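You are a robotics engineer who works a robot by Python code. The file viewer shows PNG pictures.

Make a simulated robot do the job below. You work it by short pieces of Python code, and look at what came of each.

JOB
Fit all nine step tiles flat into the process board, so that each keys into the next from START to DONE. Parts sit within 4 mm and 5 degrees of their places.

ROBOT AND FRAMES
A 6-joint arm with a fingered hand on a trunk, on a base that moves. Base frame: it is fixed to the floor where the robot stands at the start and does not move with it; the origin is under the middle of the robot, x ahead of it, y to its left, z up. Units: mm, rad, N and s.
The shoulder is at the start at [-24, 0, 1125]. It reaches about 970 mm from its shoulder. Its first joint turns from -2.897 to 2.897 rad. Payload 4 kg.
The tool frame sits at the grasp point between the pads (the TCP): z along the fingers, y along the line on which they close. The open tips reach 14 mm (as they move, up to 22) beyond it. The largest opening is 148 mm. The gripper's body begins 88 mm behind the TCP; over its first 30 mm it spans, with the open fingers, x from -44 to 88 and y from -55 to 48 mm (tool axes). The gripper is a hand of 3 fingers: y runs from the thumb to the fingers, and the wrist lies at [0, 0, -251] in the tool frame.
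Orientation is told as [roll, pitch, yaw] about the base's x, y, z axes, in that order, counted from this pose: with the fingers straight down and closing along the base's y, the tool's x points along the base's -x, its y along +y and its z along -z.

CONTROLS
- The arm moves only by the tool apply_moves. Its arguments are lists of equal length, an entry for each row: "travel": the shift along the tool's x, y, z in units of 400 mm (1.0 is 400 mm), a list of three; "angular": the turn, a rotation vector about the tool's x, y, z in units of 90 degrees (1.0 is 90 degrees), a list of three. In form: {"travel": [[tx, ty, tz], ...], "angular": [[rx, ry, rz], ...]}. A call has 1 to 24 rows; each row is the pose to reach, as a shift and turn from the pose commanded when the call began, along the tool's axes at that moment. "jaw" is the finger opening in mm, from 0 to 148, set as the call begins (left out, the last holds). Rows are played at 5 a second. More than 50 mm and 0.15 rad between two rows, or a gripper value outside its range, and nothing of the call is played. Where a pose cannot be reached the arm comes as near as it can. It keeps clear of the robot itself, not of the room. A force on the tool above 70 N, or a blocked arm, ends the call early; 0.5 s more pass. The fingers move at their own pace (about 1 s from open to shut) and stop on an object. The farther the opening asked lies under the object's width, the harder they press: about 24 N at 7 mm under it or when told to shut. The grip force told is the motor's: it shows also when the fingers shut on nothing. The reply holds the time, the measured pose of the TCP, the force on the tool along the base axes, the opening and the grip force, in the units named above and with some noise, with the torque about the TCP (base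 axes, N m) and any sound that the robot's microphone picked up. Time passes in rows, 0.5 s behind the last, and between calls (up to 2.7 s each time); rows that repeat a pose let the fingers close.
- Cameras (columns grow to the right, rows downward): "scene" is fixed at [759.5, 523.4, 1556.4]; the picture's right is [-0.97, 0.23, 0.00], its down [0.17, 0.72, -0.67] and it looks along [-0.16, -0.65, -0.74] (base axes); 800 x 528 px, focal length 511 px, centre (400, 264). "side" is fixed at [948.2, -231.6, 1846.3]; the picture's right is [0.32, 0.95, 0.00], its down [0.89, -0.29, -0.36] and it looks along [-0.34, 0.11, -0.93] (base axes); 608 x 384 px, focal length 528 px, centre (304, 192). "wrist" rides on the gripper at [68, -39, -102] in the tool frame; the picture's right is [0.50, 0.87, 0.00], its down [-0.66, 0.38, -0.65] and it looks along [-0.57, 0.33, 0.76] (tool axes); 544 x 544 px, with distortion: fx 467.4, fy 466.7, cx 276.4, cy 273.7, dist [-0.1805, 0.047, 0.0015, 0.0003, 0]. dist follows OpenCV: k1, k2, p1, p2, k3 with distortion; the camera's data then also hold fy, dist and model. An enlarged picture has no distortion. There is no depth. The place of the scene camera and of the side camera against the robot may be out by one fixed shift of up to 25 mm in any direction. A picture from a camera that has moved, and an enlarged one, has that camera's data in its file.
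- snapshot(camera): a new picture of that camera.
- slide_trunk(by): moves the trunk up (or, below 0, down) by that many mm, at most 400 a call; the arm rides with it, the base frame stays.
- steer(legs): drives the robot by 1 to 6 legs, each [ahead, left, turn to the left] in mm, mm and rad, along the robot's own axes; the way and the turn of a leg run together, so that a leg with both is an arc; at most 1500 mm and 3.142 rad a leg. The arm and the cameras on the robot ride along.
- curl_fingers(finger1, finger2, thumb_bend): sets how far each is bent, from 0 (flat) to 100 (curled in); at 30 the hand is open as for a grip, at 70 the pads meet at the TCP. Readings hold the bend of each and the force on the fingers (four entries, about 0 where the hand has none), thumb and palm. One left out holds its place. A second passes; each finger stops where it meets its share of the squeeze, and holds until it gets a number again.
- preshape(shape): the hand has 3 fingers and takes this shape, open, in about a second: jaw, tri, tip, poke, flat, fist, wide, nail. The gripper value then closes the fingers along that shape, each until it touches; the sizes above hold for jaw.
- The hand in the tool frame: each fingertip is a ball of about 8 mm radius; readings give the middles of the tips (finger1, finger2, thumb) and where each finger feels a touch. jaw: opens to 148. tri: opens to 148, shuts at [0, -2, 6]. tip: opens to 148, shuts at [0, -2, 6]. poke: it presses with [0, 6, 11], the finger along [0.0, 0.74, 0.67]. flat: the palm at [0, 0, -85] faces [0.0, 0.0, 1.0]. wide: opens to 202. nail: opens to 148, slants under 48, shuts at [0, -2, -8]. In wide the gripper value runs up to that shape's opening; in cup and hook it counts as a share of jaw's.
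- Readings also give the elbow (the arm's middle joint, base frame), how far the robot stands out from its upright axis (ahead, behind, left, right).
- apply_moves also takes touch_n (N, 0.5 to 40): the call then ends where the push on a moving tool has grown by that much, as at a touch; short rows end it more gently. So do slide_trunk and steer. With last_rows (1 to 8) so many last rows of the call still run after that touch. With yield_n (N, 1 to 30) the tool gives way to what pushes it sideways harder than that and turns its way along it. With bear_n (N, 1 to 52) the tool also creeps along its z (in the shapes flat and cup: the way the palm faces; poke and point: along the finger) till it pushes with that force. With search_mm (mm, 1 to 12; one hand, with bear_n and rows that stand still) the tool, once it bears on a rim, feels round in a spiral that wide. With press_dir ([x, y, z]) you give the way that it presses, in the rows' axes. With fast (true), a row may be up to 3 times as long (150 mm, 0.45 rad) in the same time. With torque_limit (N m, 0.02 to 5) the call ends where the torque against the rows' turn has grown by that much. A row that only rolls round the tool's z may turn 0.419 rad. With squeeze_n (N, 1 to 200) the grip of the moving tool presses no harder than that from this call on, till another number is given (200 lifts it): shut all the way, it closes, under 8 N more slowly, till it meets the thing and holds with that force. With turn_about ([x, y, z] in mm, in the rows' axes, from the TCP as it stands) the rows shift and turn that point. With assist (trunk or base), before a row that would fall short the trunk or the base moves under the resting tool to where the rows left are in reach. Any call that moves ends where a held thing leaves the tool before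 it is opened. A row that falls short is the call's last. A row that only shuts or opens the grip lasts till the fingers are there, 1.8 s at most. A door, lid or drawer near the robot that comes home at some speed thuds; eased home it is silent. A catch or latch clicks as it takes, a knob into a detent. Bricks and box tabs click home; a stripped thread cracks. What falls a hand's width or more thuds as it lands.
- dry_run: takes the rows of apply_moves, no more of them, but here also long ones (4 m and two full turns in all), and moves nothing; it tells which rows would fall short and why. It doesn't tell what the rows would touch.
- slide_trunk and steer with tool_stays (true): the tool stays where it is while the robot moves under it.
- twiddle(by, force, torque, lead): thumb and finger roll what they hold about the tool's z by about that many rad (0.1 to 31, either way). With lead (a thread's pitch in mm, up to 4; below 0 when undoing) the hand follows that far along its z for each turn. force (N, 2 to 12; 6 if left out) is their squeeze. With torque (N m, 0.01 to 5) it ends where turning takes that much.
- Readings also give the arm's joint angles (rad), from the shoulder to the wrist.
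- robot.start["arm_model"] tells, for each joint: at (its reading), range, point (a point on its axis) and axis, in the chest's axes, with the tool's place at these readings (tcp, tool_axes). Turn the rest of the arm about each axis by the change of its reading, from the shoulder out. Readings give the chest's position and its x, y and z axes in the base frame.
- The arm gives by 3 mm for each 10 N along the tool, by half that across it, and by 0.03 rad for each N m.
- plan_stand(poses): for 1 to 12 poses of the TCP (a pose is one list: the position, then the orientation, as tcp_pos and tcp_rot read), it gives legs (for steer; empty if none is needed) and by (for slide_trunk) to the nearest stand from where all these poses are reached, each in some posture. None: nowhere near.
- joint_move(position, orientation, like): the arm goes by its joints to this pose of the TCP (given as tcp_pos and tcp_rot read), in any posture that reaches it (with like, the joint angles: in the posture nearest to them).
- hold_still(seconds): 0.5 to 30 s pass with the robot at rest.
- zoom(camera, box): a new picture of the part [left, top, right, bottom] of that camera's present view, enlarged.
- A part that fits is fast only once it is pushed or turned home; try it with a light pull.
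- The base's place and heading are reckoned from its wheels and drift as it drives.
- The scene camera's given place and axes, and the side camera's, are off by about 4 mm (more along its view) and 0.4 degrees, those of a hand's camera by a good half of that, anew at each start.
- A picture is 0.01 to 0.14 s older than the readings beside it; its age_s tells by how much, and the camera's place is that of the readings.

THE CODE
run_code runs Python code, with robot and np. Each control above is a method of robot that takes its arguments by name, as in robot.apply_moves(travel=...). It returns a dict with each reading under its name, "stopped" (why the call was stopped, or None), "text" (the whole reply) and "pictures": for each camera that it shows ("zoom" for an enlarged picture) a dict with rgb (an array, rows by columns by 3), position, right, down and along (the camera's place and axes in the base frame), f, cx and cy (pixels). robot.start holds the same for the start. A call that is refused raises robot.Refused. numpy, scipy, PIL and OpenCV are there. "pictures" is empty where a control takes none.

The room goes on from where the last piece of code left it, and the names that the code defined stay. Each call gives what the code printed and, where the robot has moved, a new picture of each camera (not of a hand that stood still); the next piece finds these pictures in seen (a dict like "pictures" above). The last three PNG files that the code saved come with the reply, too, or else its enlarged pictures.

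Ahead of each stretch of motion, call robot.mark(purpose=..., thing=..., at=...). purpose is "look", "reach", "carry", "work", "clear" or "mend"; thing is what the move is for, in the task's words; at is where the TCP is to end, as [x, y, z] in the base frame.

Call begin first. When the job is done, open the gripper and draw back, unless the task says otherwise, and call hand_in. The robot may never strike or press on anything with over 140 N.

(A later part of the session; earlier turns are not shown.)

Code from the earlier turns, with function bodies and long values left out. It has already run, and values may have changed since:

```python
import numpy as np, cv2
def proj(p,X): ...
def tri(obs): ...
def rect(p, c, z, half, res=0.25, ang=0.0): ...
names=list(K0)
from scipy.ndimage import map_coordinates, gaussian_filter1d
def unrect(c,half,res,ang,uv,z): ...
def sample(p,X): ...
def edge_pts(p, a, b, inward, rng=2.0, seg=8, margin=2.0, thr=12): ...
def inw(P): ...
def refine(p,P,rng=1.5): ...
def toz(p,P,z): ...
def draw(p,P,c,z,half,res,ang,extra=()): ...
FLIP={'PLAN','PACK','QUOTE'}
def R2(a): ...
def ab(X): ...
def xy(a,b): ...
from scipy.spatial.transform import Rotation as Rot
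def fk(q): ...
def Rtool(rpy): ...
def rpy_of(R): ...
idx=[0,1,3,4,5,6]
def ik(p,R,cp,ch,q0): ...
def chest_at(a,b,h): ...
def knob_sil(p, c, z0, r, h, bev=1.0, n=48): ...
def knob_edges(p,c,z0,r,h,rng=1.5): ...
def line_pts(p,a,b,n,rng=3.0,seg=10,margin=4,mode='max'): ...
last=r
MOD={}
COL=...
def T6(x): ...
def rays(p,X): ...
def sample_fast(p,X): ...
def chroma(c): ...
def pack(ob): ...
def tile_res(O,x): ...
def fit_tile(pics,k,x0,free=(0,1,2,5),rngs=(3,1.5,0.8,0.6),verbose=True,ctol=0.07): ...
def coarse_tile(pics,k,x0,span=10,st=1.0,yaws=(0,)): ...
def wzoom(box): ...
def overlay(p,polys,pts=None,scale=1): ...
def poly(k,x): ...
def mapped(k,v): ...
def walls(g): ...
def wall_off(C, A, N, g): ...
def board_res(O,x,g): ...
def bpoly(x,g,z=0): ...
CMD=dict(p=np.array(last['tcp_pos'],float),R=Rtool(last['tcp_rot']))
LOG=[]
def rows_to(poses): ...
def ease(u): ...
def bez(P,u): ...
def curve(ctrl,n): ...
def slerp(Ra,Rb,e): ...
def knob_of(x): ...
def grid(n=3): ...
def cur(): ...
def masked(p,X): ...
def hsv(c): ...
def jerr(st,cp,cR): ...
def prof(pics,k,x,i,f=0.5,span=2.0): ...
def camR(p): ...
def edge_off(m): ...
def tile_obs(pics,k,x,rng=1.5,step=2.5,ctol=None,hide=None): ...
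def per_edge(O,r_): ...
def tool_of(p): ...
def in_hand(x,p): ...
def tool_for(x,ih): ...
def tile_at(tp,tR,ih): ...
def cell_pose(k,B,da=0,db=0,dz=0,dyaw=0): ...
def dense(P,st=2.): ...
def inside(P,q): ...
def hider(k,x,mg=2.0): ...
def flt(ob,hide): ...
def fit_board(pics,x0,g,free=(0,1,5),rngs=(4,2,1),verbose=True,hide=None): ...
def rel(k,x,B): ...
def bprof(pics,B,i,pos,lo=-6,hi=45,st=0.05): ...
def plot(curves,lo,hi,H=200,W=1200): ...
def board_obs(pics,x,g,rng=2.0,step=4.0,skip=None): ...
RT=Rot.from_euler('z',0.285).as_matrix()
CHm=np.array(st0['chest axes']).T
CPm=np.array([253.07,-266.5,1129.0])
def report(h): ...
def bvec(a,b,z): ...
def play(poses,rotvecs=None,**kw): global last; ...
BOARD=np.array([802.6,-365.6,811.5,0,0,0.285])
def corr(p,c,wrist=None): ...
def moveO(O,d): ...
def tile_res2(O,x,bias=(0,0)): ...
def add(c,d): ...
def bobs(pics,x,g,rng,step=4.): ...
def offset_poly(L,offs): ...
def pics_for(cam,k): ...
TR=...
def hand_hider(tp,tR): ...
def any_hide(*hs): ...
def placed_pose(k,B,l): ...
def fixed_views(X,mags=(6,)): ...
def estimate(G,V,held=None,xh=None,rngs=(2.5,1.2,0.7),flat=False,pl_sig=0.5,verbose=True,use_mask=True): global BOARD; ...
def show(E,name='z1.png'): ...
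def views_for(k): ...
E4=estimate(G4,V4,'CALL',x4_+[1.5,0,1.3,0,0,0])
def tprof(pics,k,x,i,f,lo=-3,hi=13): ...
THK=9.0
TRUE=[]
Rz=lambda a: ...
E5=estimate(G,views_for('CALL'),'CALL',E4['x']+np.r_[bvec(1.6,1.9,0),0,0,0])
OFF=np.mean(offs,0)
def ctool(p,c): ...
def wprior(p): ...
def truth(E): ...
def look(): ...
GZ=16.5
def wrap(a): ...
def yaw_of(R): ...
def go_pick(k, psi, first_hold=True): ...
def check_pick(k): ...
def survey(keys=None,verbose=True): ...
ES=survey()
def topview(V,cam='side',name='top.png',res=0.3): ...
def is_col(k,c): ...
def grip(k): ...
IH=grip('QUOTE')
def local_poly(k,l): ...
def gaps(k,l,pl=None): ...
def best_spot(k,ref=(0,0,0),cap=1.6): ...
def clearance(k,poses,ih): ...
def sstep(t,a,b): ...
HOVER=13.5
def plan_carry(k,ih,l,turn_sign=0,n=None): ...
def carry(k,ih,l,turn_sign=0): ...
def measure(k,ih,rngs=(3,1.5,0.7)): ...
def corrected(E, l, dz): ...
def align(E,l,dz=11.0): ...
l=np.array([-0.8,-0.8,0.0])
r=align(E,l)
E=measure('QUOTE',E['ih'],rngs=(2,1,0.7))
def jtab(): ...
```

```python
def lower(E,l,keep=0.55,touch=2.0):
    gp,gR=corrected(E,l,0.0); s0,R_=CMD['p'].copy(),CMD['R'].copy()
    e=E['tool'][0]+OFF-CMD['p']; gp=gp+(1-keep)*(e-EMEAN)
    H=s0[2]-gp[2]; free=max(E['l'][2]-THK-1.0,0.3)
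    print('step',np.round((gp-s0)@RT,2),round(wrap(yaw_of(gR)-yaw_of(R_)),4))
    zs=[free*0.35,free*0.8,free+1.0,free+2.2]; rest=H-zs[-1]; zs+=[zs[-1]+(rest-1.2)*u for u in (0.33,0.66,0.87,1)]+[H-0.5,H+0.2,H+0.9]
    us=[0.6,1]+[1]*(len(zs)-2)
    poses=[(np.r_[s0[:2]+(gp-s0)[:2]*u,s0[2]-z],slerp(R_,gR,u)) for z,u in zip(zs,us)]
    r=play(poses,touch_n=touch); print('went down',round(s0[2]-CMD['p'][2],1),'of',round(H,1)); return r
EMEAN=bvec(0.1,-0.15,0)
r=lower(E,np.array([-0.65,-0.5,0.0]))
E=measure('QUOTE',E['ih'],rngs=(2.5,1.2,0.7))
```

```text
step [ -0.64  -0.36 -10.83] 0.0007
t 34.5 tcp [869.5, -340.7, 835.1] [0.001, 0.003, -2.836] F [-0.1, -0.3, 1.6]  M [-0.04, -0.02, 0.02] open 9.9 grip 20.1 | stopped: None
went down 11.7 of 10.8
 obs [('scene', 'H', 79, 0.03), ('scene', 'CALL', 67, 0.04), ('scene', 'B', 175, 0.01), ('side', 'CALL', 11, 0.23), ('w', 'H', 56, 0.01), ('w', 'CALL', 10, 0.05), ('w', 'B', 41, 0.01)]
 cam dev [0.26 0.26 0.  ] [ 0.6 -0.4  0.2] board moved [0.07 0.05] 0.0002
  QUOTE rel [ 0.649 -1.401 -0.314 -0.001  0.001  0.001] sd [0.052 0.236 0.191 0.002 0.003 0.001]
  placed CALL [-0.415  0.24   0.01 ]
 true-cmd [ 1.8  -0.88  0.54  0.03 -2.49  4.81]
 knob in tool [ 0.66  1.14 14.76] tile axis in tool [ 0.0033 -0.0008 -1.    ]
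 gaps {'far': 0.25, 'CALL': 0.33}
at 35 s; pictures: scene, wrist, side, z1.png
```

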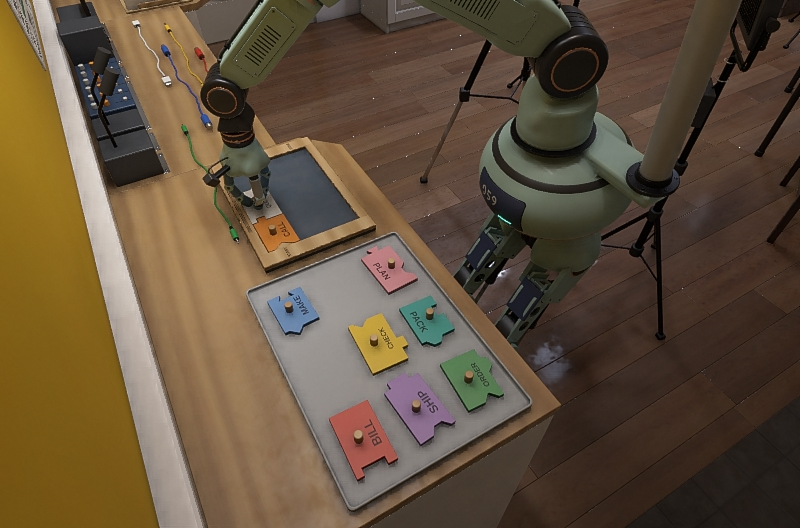

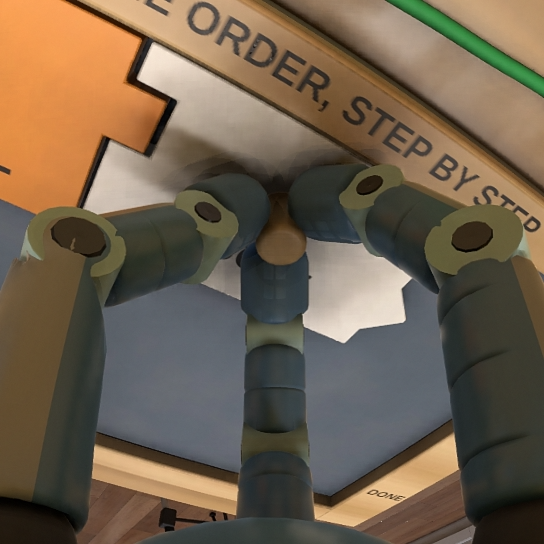

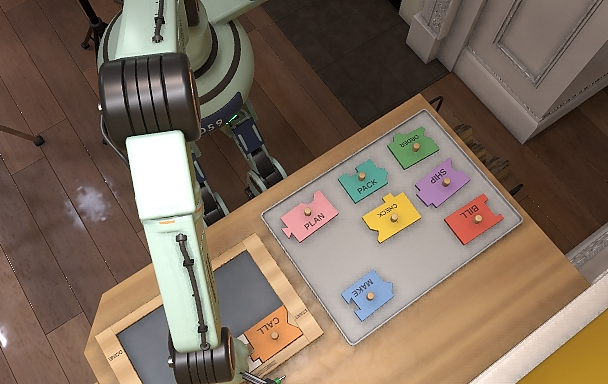

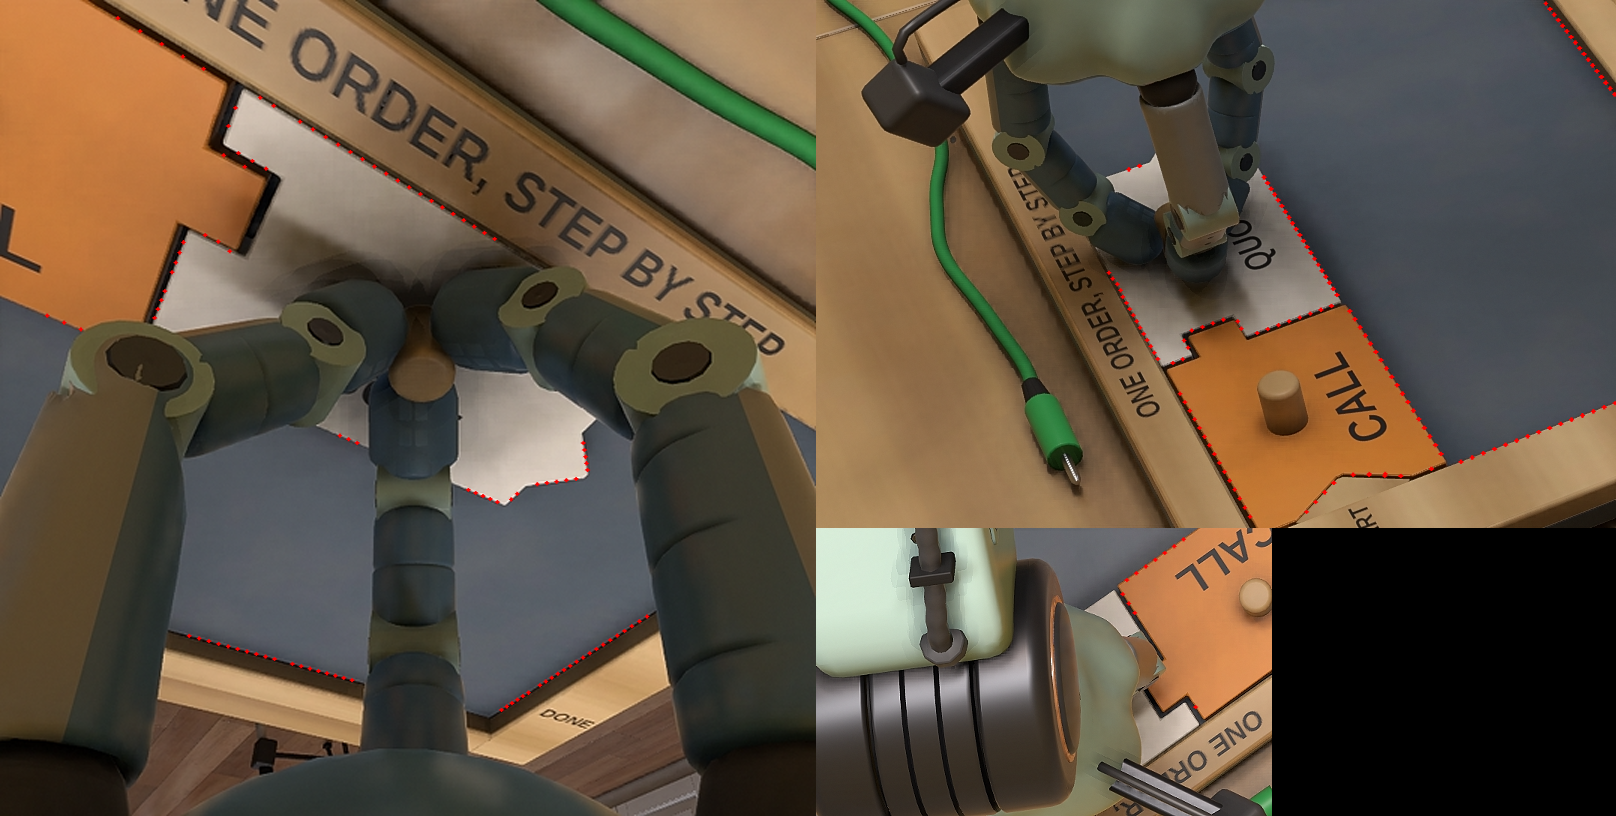

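```python
PL=E['pl']
def slide(k,a,b,z=0.4,dyaw=0.):
    s0,R_=CMD['p'].copy(),CMD['R'].copy(); robot.mark(purpose='work',thing='step tile '+k,at=(s0+bvec(a,b,z)).tolist())
    return play([(s0+bvec(a*u,b*u,z*min(1,2*u)),Rz(dyaw*u)@R_) for u in (0.35,0.75,1)])
r=slide('QUOTE',-0.2,1.9,0.5)
E=measure('QUOTE',E['ih'],rngs=(2.5,1.2,0.7)); jtab()
```

```text
t 35.4 tcp [869.0, -339.1, 836.6] [0.0, 0.002, -2.836] F [-0.6, 0.4, -0.9]  M [-0.01, 0.01, 0.01] open 9.9 grip 20.6 | stopped: None
 obs [('scene', 'H', 82, 0.03), ('scene', 'CALL', 65, 0.05), ('scene', 'B', 174, 0.01), ('side', 'CALL', 7, 0.34), ('w', 'H', 56, 0.01), ('w', 'CALL', 8, 0.01), ('w', 'B', 43, 0.01)]
 cam dev [ 0.43  1.39 -0.37] [ 1.9  0.3 -1.1] board moved [0.08 0.05] 0.0002
  QUOTE rel [ 0.202  0.074  0.524  0.004  0.007 -0.003] sd [0.048 0.231 0.188 0.002 0.003 0.001]
  placed CALL [-0.419  0.247  0.009]
 true-cmd [ 1.57 -1.37  0.9   0.12 -1.92  4.68]
 knob in tool [ 0.65  1.1  14.82] tile axis in tool [ 0.0088  0.004  -1.    ]
 gaps {'far': 0.57, 'CALL': 0.49}
18.8 e [0.18 0.02 0.17] [-1.1 -1.8 -2. ] qc [  269.2   763.9  1570.3    56.    680.4 -1869.7] true-c [-0.4 -1.   1.5 -0.9 -2.5  3. ] read-true [ 2.2 -1.9  6.3  0.9 -2.8 -1.3]
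19.5 e [-0.18 -0.02 -0.17] [-1.2 -0.7  2.6] qc [  265.2   765.5  1565.8    55.    683.1 -1868.9] true-c [-0.3 -0.5  1.8 -1.5 -2.4 -1.1] read-true [ 2.1 -4.   8.4  0.5 -3.7 -1. ]
31.4 e [-0.28 -0.73  0.25] [ 0.5 -2.5  4.3] qc [ 420.7  813.2 1422.1   76.4  786.6 1061. ] true-c [ 2.  -1.4  2.3  2.6 -2.8 -8.2] read-true [-0.6 -6.9 15.6 -0.  -8.8  1.2]
32.1 e [ 0.8   0.11 -0.08] [ 0.5 -0.6  4.7] qc [ 419.4  817.7 1422.2   76.5  782.  1080.4] true-c [-0.4  1.4 -2.9  0.9  1.2 -4.8] read-true [  0.   -7.1  16.7   1.6 -10.1  -0.7]
34.5 e [ 1.8  -0.88  0.54] [ 0.  -2.5  4.8] qc [ 419.3  837.9 1421.1   78.   762.9 1077.7] true-c [ 0.6  2.2 -6.8  1.4  2.5 -6.2] read-true [-0.9 -7.1 14.8 -0.4 -9.4  0.5]
35.4 e [ 1.57 -1.37  0.9 ] [ 0.1 -1.9  4.7] qc [ 416.6  834.8 1425.9   77.7  761.1 1080.5] true-c [ 1.5  1.8 -7.3  1.2  3.9 -6.8] read-true [-1.1 -7.6 16.4  0.1 -9.  -0.8]
at 35 s; pictures: scene, wrist, side, z1.png
```

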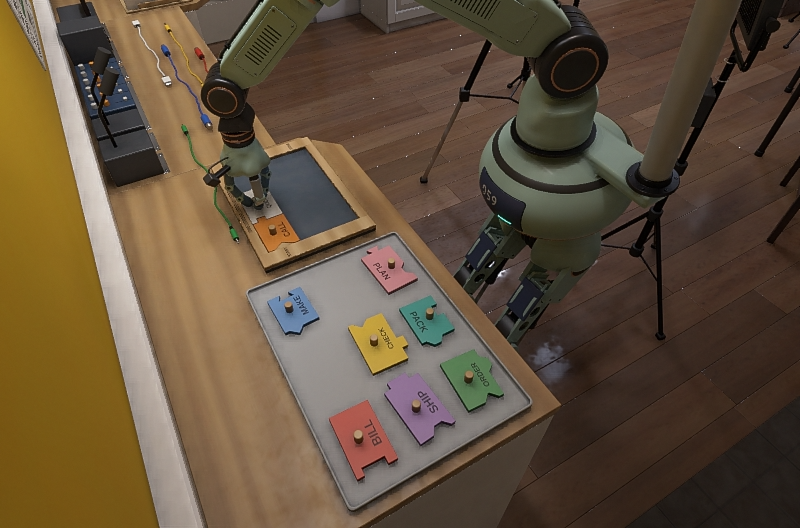

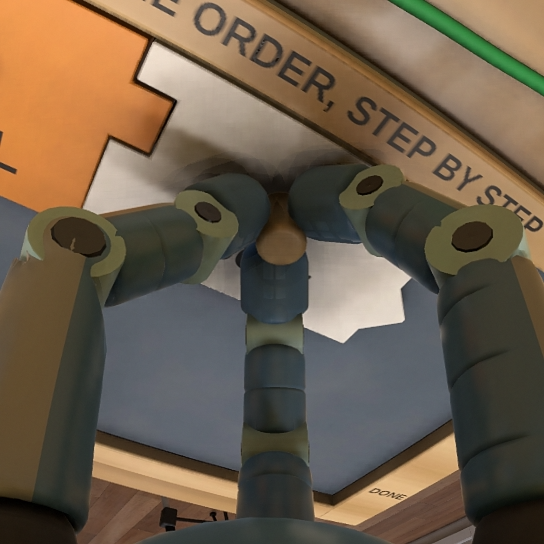

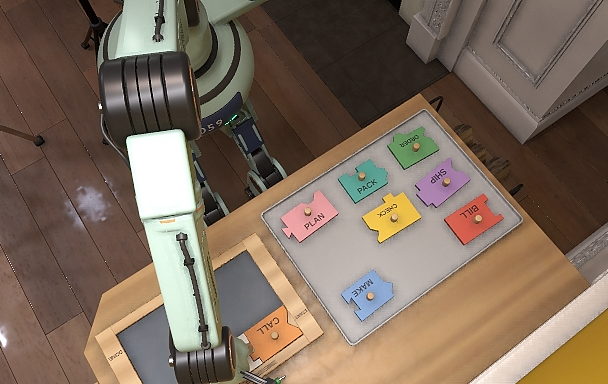

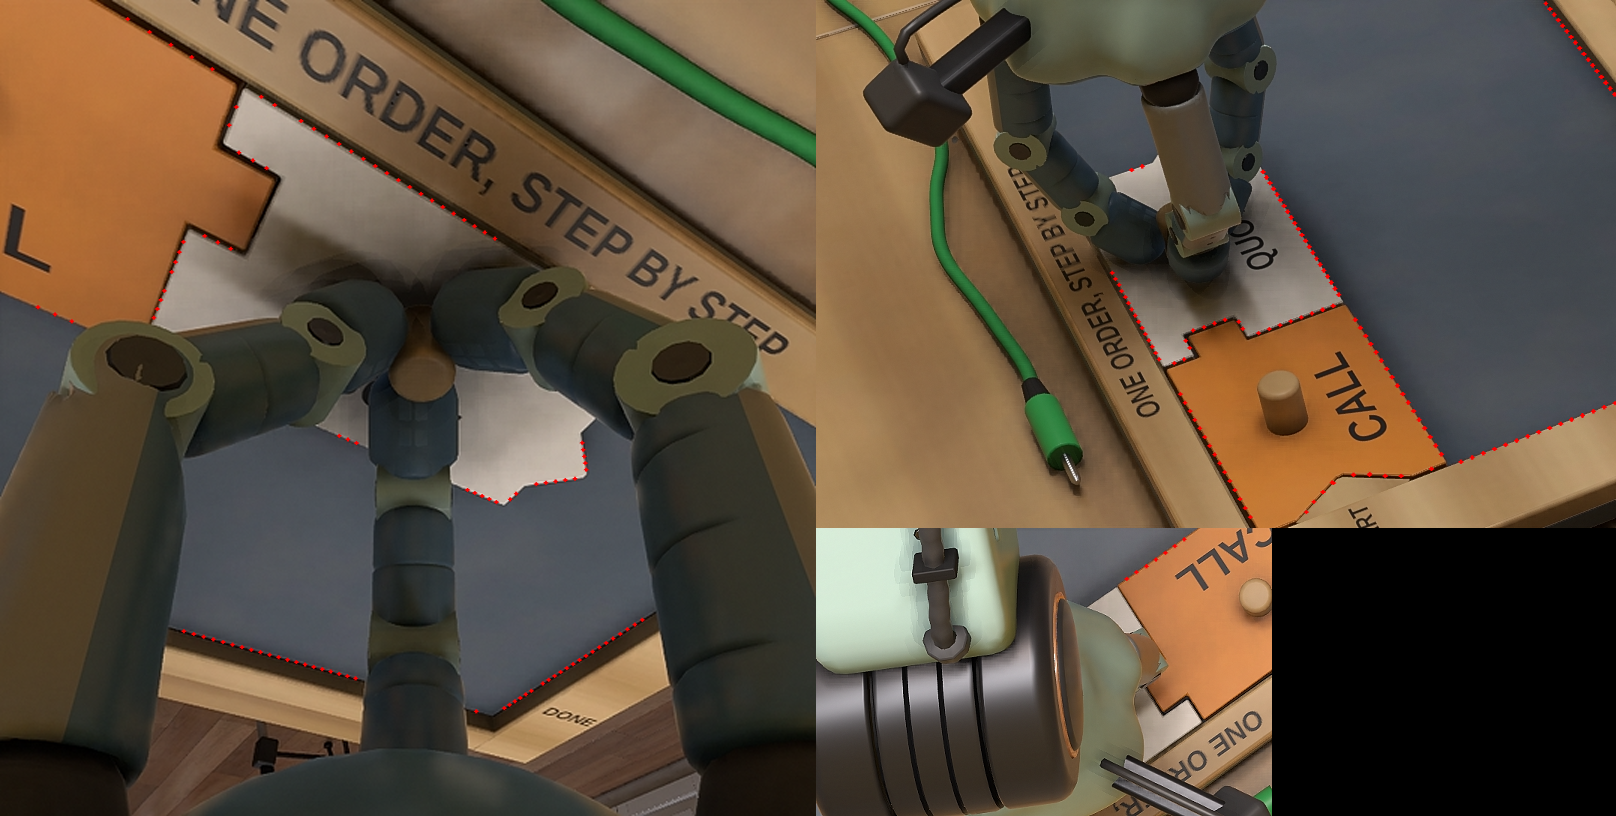

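```python
for t,cp,cR,tp,tR,q,x in TRUE:
    lg=[l_ for l_ in LOG if l_[0]==t][0]
    print(t,'true-cmd',np.round((tp+OFF-cp)@RT,2),'read-cmd',np.round((np.array(lg[3])-cp)@RT,2),'read-true',np.round((np.array(lg[3])-tp-OFF)@RT,2))
PL=E['pl']; PL['QUOTE']=E['l'][[0,1,5]]
poses,goal,w=go_pick('ORDER',-np.pi); poses[-2]=(goal+[0,0,2.5],poses[-2][1])
tr,an=rows_to(poses); print(robot.dry_run(travel=tr,angular=an)['text'])
```

```text
18.8 true-cmd [0.18 0.02 0.17] read-cmd [-0.18  0.19  0.1 ] read-true [-0.37  0.17 -0.07]
19.5 true-cmd [-0.18 -0.02 -0.17] read-cmd [-2.53 -0.34  0.5 ] read-true [-2.35 -0.33  0.67]
31.4 true-cmd [-0.28 -0.73  0.25] read-cmd [-2.99  1.84  1.66] read-true [-2.71  2.57  1.41]
32.1 true-cmd [ 0.8   0.11 -0.08] read-cmd [-2.17  1.25  0.58] read-true [-2.97  1.14  0.66]
34.5 true-cmd [ 1.8  -0.88  0.54] read-cmd [-0.68  0.22  0.7 ] read-true [-2.48  1.1   0.16]
35.4 true-cmd [ 1.57 -1.37  0.9 ] read-cmd [-0.51  0.    1.7 ] read-true [-2.08  1.37  0.8 ]
rows 27 least finger-knob gap 5.9 max step 38.8
Traceback (most recent call last):
  File "code44", line 7, in <module>
    tr,an=rows_to(poses); print(robot.dry_run(travel=tr,angular=an)['text'])
                                ~~~~~~~~~~~~~^^^^^^^^^^^^^^^^^^^^^^
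Refused: travel must be a list of 1 to 24 entries
at 35 s; pictures: none, as the robot has not moved
```

```python
ESS={0:bvec(0,0,0),1:bvec(1.6,-1.0,0.6)}
def side_of(R): return int(abs(wrap(yaw_of(R)-0.285))>1.5)
def go_pick(k,psi):
    yw=TR[k][5]-(np.pi if k in FLIP else 0)+psi; gR=Rtool([0,0,yw]); goal=knob_of(TR[k])+OFF+[0,0,GZ]-0.6*ESS[side_of(gR)]
    s0=CMD['p']; top=893.; D=np.linalg.norm(goal[:2]-s0[:2]); n=min(21,int(np.ceil((D+100)/30))+1)
    X,e,L=curve([s0+[0,0,2],np.r_[s0[:2],top],np.r_[s0[:2],top],np.r_[s0[:2],top],np.r_[goal[:2],top],np.r_[goal[:2],top],np.r_[goal[:2],top],goal+[0,0,2.5]],n)
    hz=np.linalg.norm(X[:,:2]-s0[:2],axis=1)/D
    poses=[(s0+[0,0,0.4],CMD['R']),(s0+[0,0,2],CMD['R'])]+[(x,slerp(CMD['R'],gR,u)) for x,u in zip(X,hz)]+[(goal,gR)]
    kn=[knob_of(placed_pose(j,BOARD,PL[j]) if j in PL else TR[j])+OFF for j in names]; w=99; prev=(s0,CMD['R'])
    for ps in poses:
        for u in np.linspace(0.1,1,10):
            pp=prev[0]+(ps[0]-prev[0])*u; RR=slerp(prev[1],ps[1],u)
            for an in (30,150,270):
                tip=pp+RR@np.array([26*np.cos(np.radians(an)),26*np.sin(np.radians(an)),6])
                for q in kn: w=min(w,np.hypot(max(0,np.linalg.norm(tip[:2]-q[:2])-7),max(0,tip[2]-q[2]-18))-10)
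        prev=ps
    print('rows',len(poses),'least finger-knob gap',round(w,1),'max step',np.round(np.linalg.norm(np.diff([p for p,_ in poses],axis=0),axis=1).max(),1))
    return poses,goal,w
def reach(k,psi):
    global PL,ES
    poses,goal,w=go_pick(k,psi); tr,an=rows_to(poses); d=robot.dry_run(travel=tr,angular=an)['text']; print(d.split('\n')[0])
    assert w>4 and 'every row is in reach' in d
    robot.mark(purpose='reach',thing='step tile '+k,at=goal.tolist())
    r=play(poses,jaw=36); print(r['joint angles'],r['finger forces'])
    check_pick(k); ES=survey(); topview(ES['V'])
reach('ORDER',-np.pi)
```

```text
rows 24 least finger-knob gap 5.9 max step 44.4
every row is in reach
t 41.3 tcp [565.3, 153.8, 829.8] [0.004, -0.001, -2.924] F [-0.2, 0.6, 0.4]  M [0.02, 0.01, -0.02] open 37.6 grip 0.1 | stopped: None
[-0.686, 0.693, 0.0, 1.82, -0.169, 0.534, 2.461] [0.0, 0.1, 0.0, 0.0, 0.0, 0.0]
ORDER [561.15 147.52 813.62] [0.    0.    0.215] n 35 edges 7 med 0.011 p80 0.08
 knob in tool (wrist cam) [ 0.73 -0.21 17.07] tile diff [ 1.485 -0.884 -0.001] cam-cmd [ 1.43 -1.96  0.93]
 obs [('side', 'CALL', 83, 0.07), ('side', 'QUOTE', 88, 0.04), ('side', 'B', 167, 0.07), ('scene', 'CALL', 169, 0.07), ('scene', 'QUOTE', 246, 0.09), ('scene', 'B', 452, 0.03)]
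 cam dev [0. 0. 0.] [0. 0. 0.] board moved [0.03 0.03] -0.0
  placed CALL [-0.314 -0.187  0.007]
  placed QUOTE [-0.238  0.655 -0.002]
at 41 s; pictures: scene, wrist, side, top.png
```

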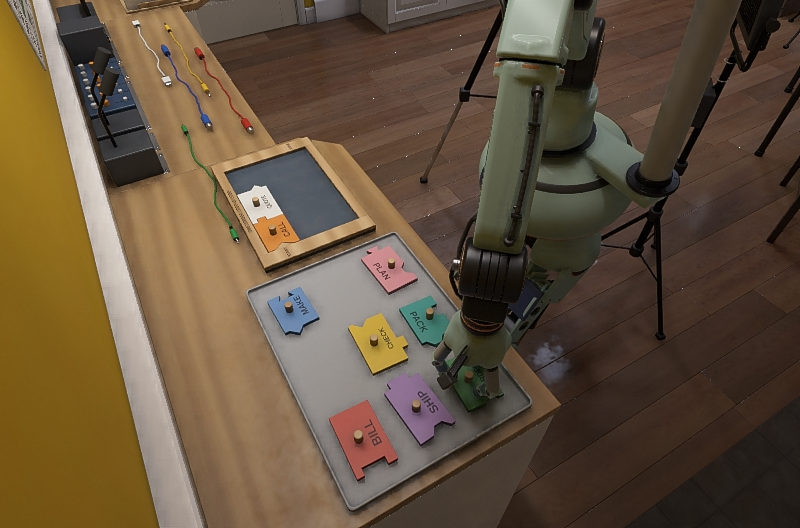

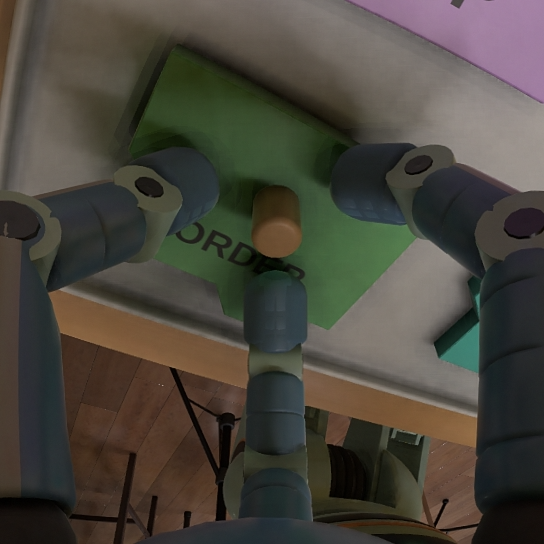

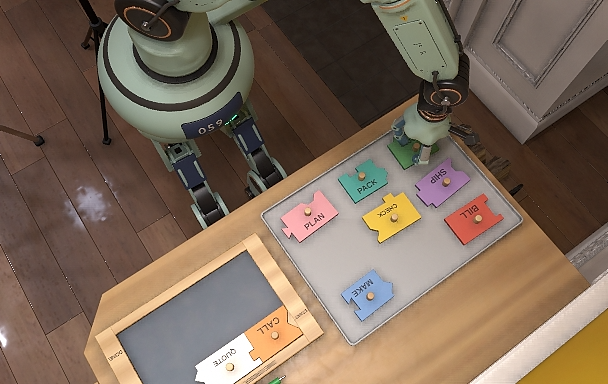

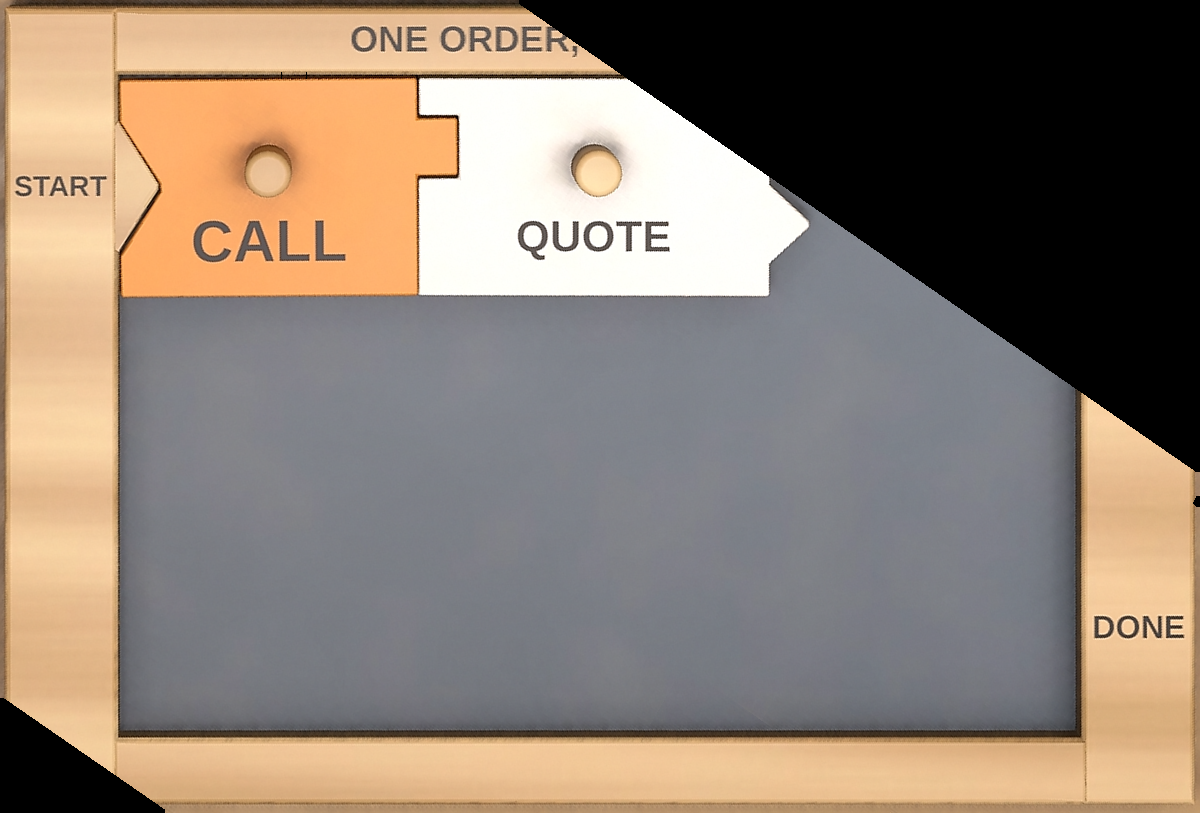

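```python
PL={k:(ES['pl'][k]+PL[k])/2 for k in PL}
IH=grip('ORDER'); l=best_spot('ORDER',(0,0,0))
```

```text
t 43.1 tcp [565.3, 153.5, 829.9] [0.004, 0.001, -2.924] F [-0.4, 0.2, 0.1] [0.03, 0.09, 0.3] M [-0.01, -0.02, -0.05] open 12.5 grip 16.8 | stopped: None
[[9.0, 6.1, 5.0], [-10.2, 6.4, 4.8], [-0.7, -12.9, 4.8]] [15.0, 14.4, 0.1, 0.1, 15.3, 0.1]
ORDER [560.3  147.98 815.88] [0.     0.     0.2168] n 21 edges 7 med 0.028 p80 0.114
ORDER [559.3  147.82 814.8 ] [-0.0246 -0.0054  0.2238] n 21 edges 7 med 0.015 p80 0.064
[(0, 1, -0.0), (1, 10, -0.01), (2, 1, 0.03), (4, 1, 0.17), (5, 4, -0.14), (9, 2, -0.01), (10, 2, 0.02)]
 knob in tool [ 0.09 -1.18 14.95] tile diff [ 0.633 -0.427  2.258  0.001]
best [-0.74  -0.002 -0.   ] {'far': 1.68, 'right': 0.99, 'QUOTE': 1.28}
at 43 s; pictures: scene, wrist, side, z1.png
```

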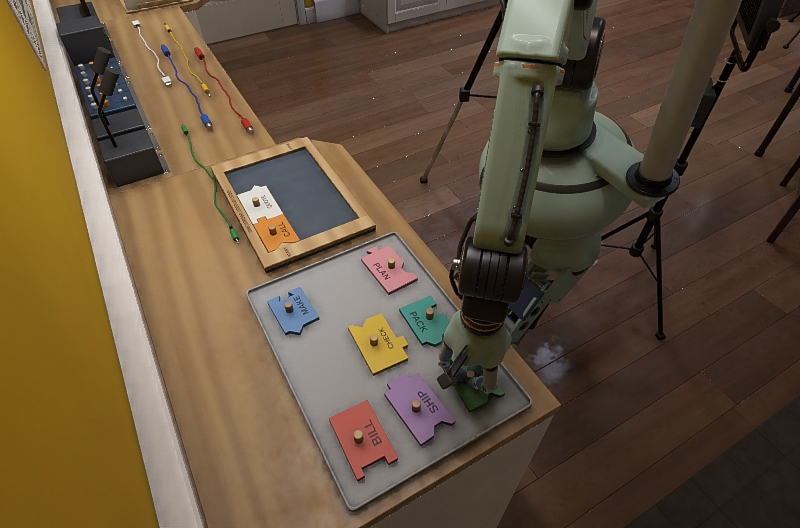

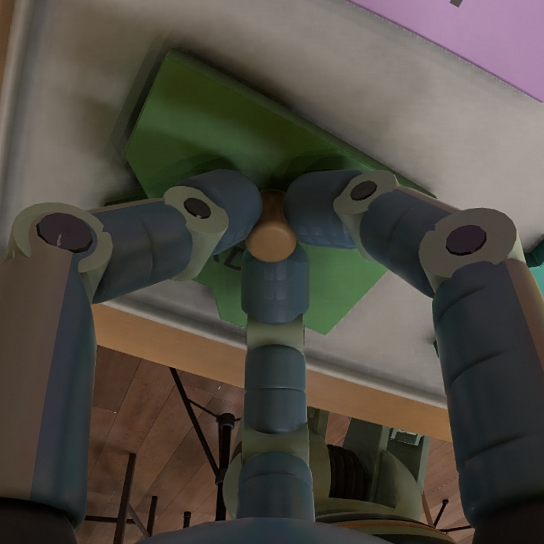

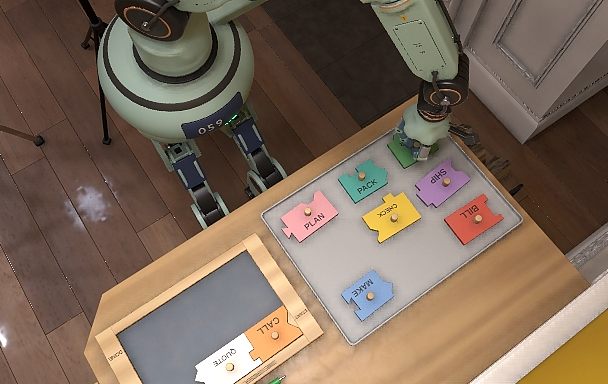

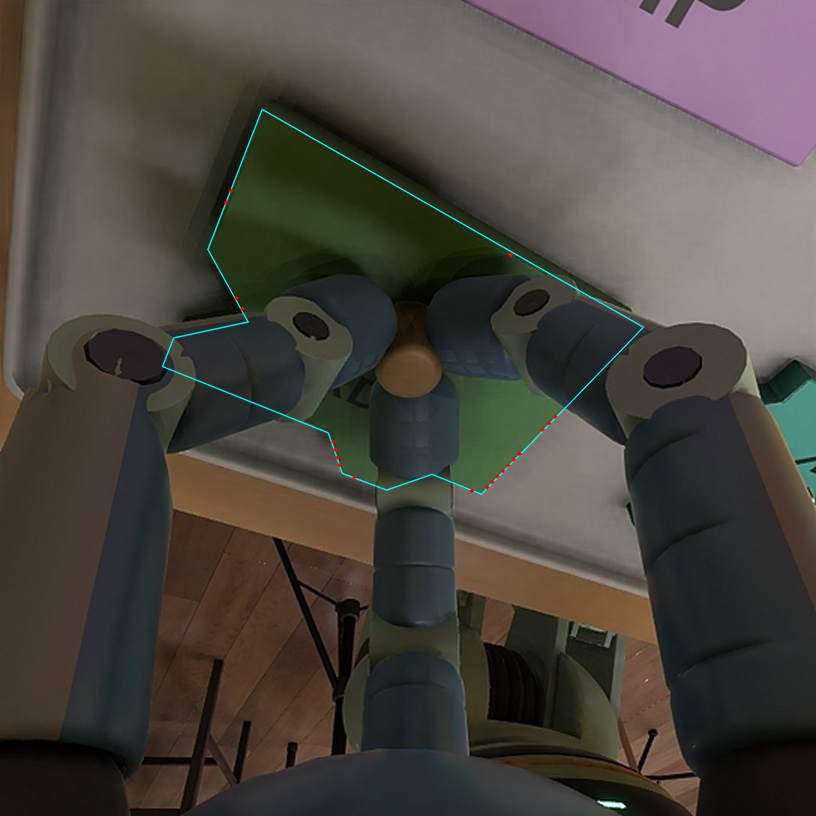

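```python
def is_col(k,c):
    h,s,v=hsv(c).T; h0,s0,v0=hsv(COL[k])[0]; dh=abs((h-h0+180)%360-180)
    if k=='QUOTE': return (s<0.42)&(v>0.2)&((dh<35)|(s<0.08))
    tol={'ORDER':38,'PACK':32,'MAKE':22,'SHIP':35,'PLAN':22}.get(k,18)
    return (dh<tol)&(s>0.55*s0)&(v>0.13*v0)
def tile_obs(pics,k,x,rng=1.5,step=2.5,ctol=None,hide=None):
    R,t=T6(x); P=np.c_[MOD[k],np.zeros(len(MOD[k]))]; N=inw(P); out=[]
    s=np.arange(-rng-1.3,rng+0.55,0.06); kb=t+R@np.array([6.,0,0]); ax=R[:,2]
    for p in pics:
        C=(p['position']-t)@R
        for i in range(len(P)):
            a,b=P[i],P[(i+1)%len(P)]; L=np.linalg.norm(b-a); tt=(b-a)/L; mg=1.6+0.5*rng
            if L<2*mg+1.5: continue
            sl=-((C-a)@N[i])/C[2]
            if 0.0<sl<0.14: continue
            a=a-edge_off(sl)*N[i]
            m=max(1,int((L-2*mg)/step)); es=np.linspace(mg,L-mg,m+1); ts=es[:-1,None]+(es[1]-es[0])*np.linspace(0,1,10)[None]
            M=(a+ts.mean(1)[:,None]*tt)@R.T+t; uv=proj(p,M); H,W=p['rgb'].shape[:2]
            vis=(uv[:,0]>0)&(uv[:,0]<W)&(uv[:,1]>0)&(uv[:,1]<H)
            if not vis.any(): continue
            vis&=~masked(p,M); D=rays(p,M)
            for hh in (4,9,14,18): vis&=np.linalg.norm(np.cross(kb+ax*hh-p['position'],D),axis=1)>9.5
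            if hide is not None: vis&=~hide(p,M)
            if not vis.any(): continue
            ts=ts[vis]; PR=sample_fast(p,(a+ts[:,:,None,None]*tt-s[None,None,:,None]*N[i])@R.T+t).mean(1)
            for j in range(len(ts)):
                pr=PR[j]
                if np.isnan(pr).any(): continue
                ci=pr[:6].mean(0)
                if not is_col(k,ci)[0] or ci.min()>248: continue
                g=np.linalg.norm(gaussian_filter1d(pr,2.6,axis=0,order=1,mode='nearest'),axis=1)/0.06
                gm=g[12:-6].max(); thr=max(np.clip(0.17*np.linalg.norm(ci),9,24),0.4*gm); pk=[u for u in range(12,len(s)-6) if g[u]>=g[u-1] and g[u]>g[u+1] and g[u]>thr]
                if not pk: continue
                u=max([v for v in pk if s[v]-s[pk[0]]<0.85],key=lambda v:g[v]); dd=0.5*(g[u-1]-g[u+1])/(g[u-1]-2*g[u]+g[u+1])
                q=(a+ts[j].mean()*tt-(s[u]+0.06*dd)*N[i])@R.T+t
                out.append((p,rays(p,q),a,tt,N[i],q,i))
    return out
def inhand(k):
    G=grid(); cw=wprior(G[0]); Gc=[corr(p,cw) for p in G]
    x,O=fit_tile(Gc,k,TR[k]+[0,0,1.5,0,0,0],free=(0,1,2,5),rngs=(3,1.5,0.7)); print(per_edge(O,tile_res(O,x)))
    tp,tR=ctool(G[0],cw); R,t=T6(x); print(' knob in tool',np.round((knob_of(x)-tp)@tR,2),'tile diff',np.round(x-TR[k],3)[[0,1,2,5]])
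    return ((t-tp)@tR,tR.T@R),len(O['I'])
def trap(t,a,b,ramp=0.3):
    u=np.linspace(0,1,501); v=np.minimum(1,np.minimum(u,1-u)/ramp); v=np.sin(v*np.pi/2)**1.5; c=np.r_[0,np.cumsum((v[1:]+v[:-1])/2)]
    return np.interp(np.clip((t-a)/(b-a),0,1),u,c/c[-1])
HOVER=17.
def plan_carry(k,ih,l,turn_sign=0,n=None):
    gp,gR=tool_for(cell_pose(k,BOARD,da=l[0],db=l[1],dz=HOVER,dyaw=l[2]),ih); gp=gp+OFF-ESS[side_of(gR)]
    dy=wrap(yaw_of(gR)-yaw_of(CMD['R']))
    if turn_sign and np.sign(dy)!=turn_sign: dy+=turn_sign*2*np.pi
    s0=CMD['p'].copy(); D=np.linalg.norm(gp[:2]-s0[:2]); top=gp[2]+28
    if n is None: n=min(24,max(int(np.ceil(D*1.4/40+4)),14,24 if abs(dy)>1 else 0))
    t=np.arange(1,n+1)/n; nu=4.6/n; nd=5.0/n
    z=s0[2]+(top-s0[2])*sstep(t,0,nu)+(gp[2]-top)*sstep(t,1-nd,1); h=trap(t,1.6/n,1-1.8/n); y=trap(t,2.2/n,1-2.2/n)*dy
    poses=[(np.r_[s0[:2]+(gp[:2]-s0[:2])*hh,zz],Rz(yy)@CMD['R']) for hh,zz,yy in zip(h,z,y)]
    rv=[CMD['R'].T@np.array([0,0,yy]) for yy in y]; cl=clearance(k,poses,ih); mt=abs(np.diff(y)).max()
    print('rows',n,'turn',round(dy,3),'max step',np.round(np.linalg.norm(np.diff([s0]+[p for p,_ in poses],axis=0),axis=1).max(),1),'max turn',np.round(mt,2),'clear',cl)
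    return poses,rv,gp,cl,mt
def carry(k,ih,l,turn_sign=0):
    poses,rv,gp,cl,mt=plan_carry(k,ih,l,turn_sign)
    tr,an=rows_to(poses); an=[(v/(np.pi/2)).tolist() for v in rv]; d=robot.dry_run(travel=tr,angular=an)['text']; print(d.split('\n')[0])
    assert min(cl)>=6 and 'every row is in reach' in d
    robot.mark(purpose='carry',thing='step tile '+k,at=(gp-[0,0,HOVER]).tolist())
    return play(poses,rotvecs=rv,**({'fast':True} if mt>0.149 else {}))
IH,n_=inhand('ORDER'); assert n_>30
l=np.array([-0.6,0.15,0]); r=carry('ORDER',IH,l); print(r['joint angles'])
E=measure('ORDER',IH,rngs=(3.5,2,1,0.7))
```

```text
ORDER [562.8  148.5  815.75] [0.     0.     0.2204] n 46 edges 5 med 0.042 p80 0.155
[(0, 21, 0.0), (1, 10, -0.01), (5, 4, 1.56), (9, 1, 0.96), (10, 10, -0.0)]
 knob in tool [ 2.66 -1.17 15.07] tile diff [3.14  0.097 2.131 0.005]
rows 24 turn 0.067 max step 44.8 max turn 0.0 clear [99, 99, 99, 99, 43, 43, 25, 25, 43, 43, 43, 43, 35, 35, 35, 17, 17, 17, 17, 32, 26, 17, 10, 7]
every row is in reach
t 48.4 tcp [893.7, -437.7, 852.6] [-0.001, 0.0, -2.862] F [0.2, 0.1, 0.3]  M [-0.02, 0.0, 0.02] open 12.6 grip 16.6 | stopped: None
[0.567, 0.918, 0.0, 1.201, 0.091, 0.915, 0.951]
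 obs [('scene', 'H', 87, 0.06), ('scene', 'CALL', 47, 0.02), ('scene', 'QUOTE', 107, 0.07), ('scene', 'B', 203, 0.04), ('side', 'H', 5, 0.36), ('side', 'QUOTE', 16, 0.07), ('w', 'H', 52, 0.02), ('w', 'QUOTE', 14, 0.04), ('w', 'B', 41, 0.03)]
 cam dev [ 0.79  1.04 -0.03] [ 2.1 -0.4  1.1] board moved [0.05 0.02] -0.0001
  ORDER rel [-4.079  1.195 16.845 -0.005  0.016 -0.   ] sd [0.051 0.174 0.161 0.003 0.003 0.002]
  placed CALL [-0.423 -0.046  0.007]
  placed QUOTE [-0.251  0.751 -0.002]
 true-cmd [ 0.8  -0.34  1.17  1.97 -0.67 -2.09]
 knob in tool [-0.03 -1.47 15.91] tile axis in tool [ 0.0164 -0.0068 -0.9998]
 gaps {'far': 5.02, 'right': 2.19, 'QUOTE': -1.55}
at 48 s; pictures: scene, wrist, side, z1.png
```

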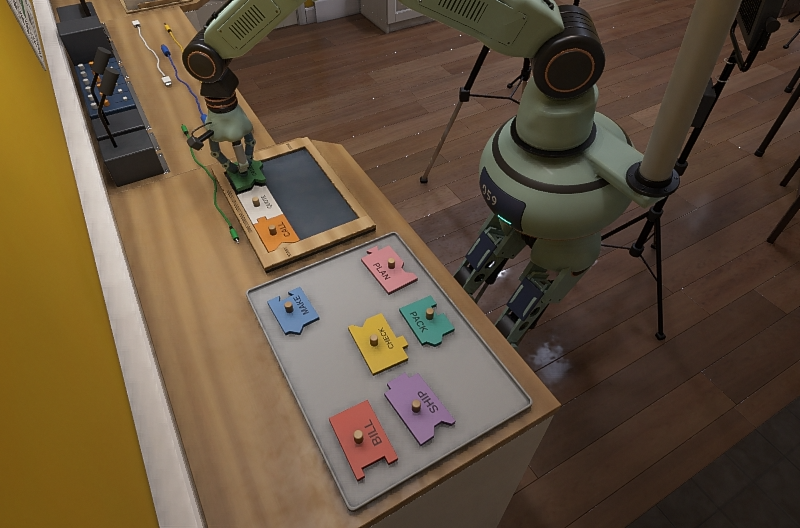

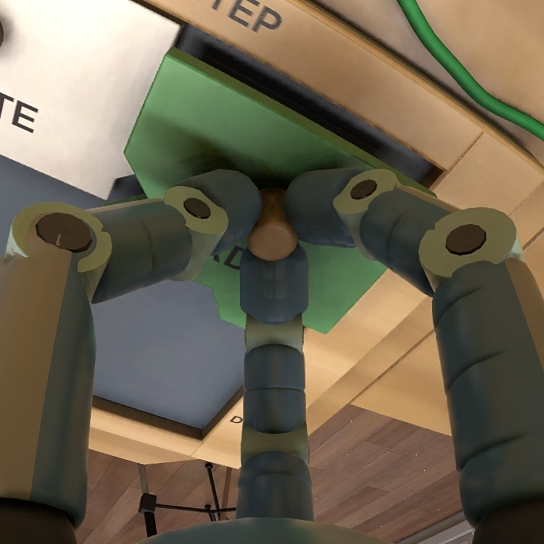

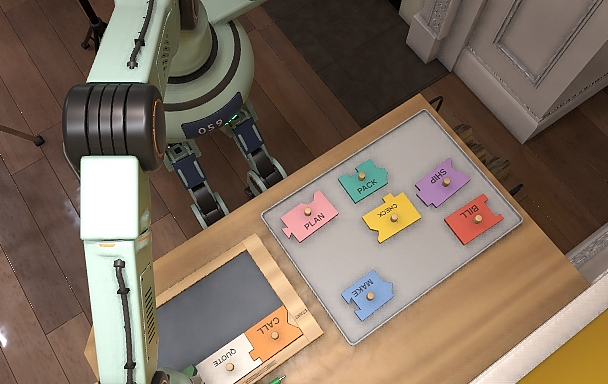

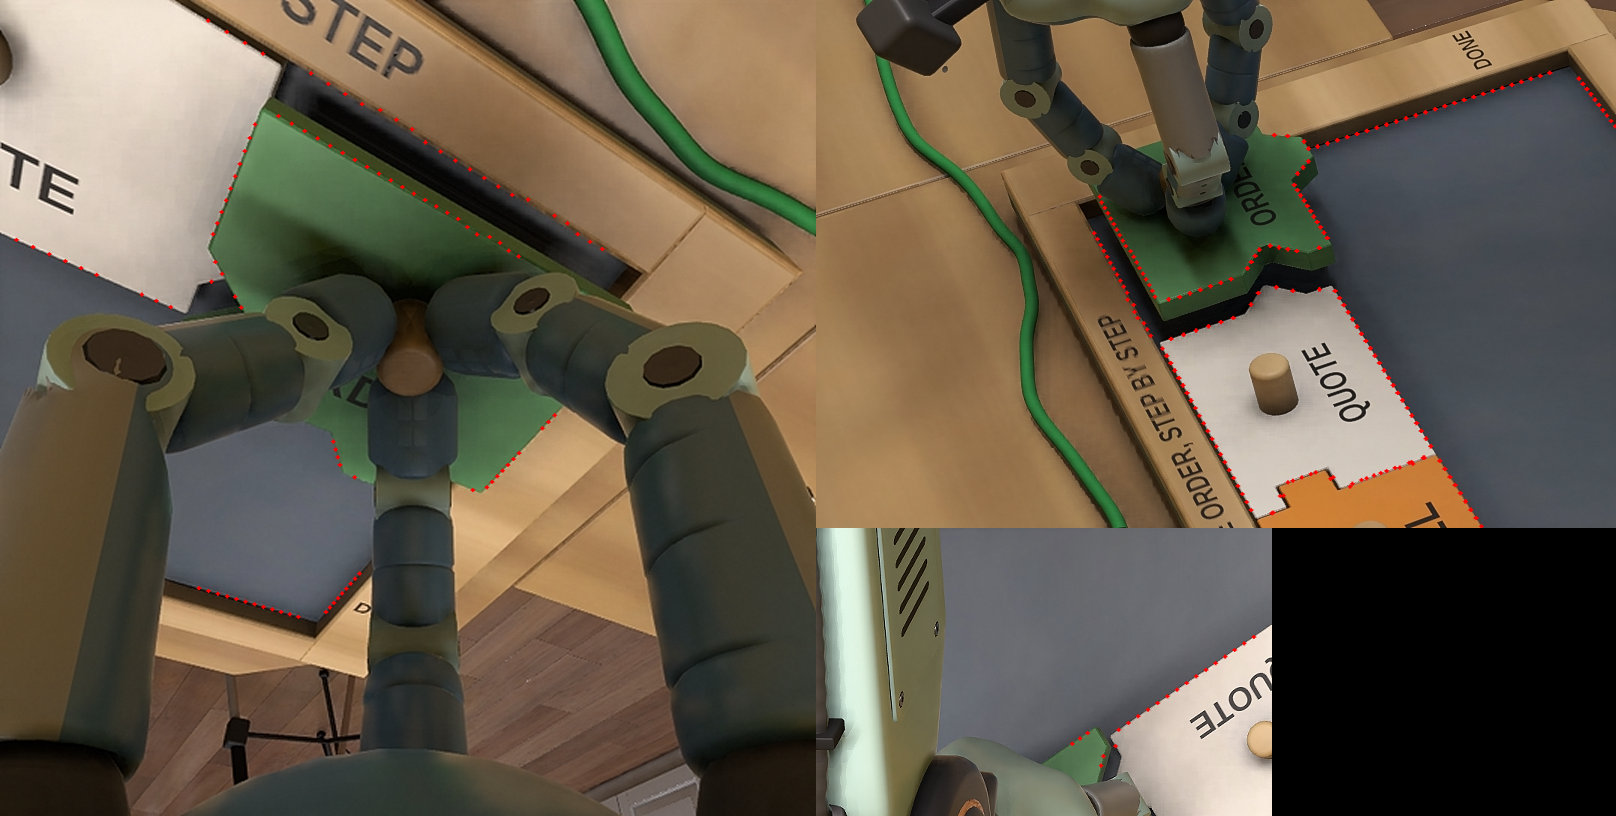

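```python
def align(E,l,dz=11.3,n=7,drift=0.6):
    gp,gR=corrected(E,l,dz); s0,R_=CMD['p'].copy(),CMD['R'].copy()
    e=E['tool'][0]+OFF-CMD['p']; gp=gp+drift*(e-ESS[side_of(R_)])
    print('step',np.round((gp-s0)@RT,2),round(wrap(yaw_of(gR)-yaw_of(R_)),4))
    t=np.arange(1,n+1)/n; h=sstep(t,-0.15,0.55); h=(h-sstep(0,-0.15,0.55))/(1-sstep(0,-0.15,0.55))
    return play([(np.r_[s0[:2]+(gp-s0)[:2]*u,s0[2]+(gp-s0)[2]*v],slerp(R_,gR,u)) for u,v in zip(h,t)])
PL=E['pl']; l=best_spot('ORDER',(0,0,0))
r=align(E,np.array([-0.65,0.3,0.0]))
E=measure('ORDER',E['ih'],rngs=(2,1,0.7))
```

```text
best [-0.881  0.187 -0.   ] {'far': 1.82, 'right': 1.18, 'QUOTE': 1.47}
step [ 2.95 -0.5  -5.2 ] 0.0002
t 49.9 tcp [896.6, -436.7, 847.3] [-0.001, 0.0, -2.862] F [-0.7, 0.2, -0.1]  M [-0.01, 0.0, 0.0] open 12.6 grip 16.2 | stopped: None
 obs [('scene', 'H', 86, 0.07), ('scene', 'CALL', 47, 0.03), ('scene', 'QUOTE', 107, 0.06), ('scene', 'B', 187, 0.02), ('side', 'H', 5, 0.32), ('side', 'QUOTE', 17, 0.05), ('w', 'H', 53, 0.02), ('w', 'QUOTE', 14, 0.01), ('w', 'B', 23, 0.01)]
 cam dev [ 0.74  0.65 -0.02] [ 0.7 -0.9 -0.5] board moved [0.07 0.03] 0.0002
  ORDER rel [-0.599 -0.032 10.588 -0.005  0.015  0.006] sd [0.052 0.189 0.176 0.003 0.003 0.002]
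  placed CALL [-0.422 -0.084  0.006]
  placed QUOTE [-0.289  0.763 -0.003]
 true-cmd [ 1.28 -1.04 -0.    2.13 -0.3  -2.16]
 knob in tool [ 0.09 -1.51 15.78] tile axis in tool [ 0.0148 -0.0069 -0.9999]
 gaps {'far': 1.29, 'right': 0.78, 'QUOTE': 1.53}
at 50 s; pictures: scene, wrist, side, z1.png
```

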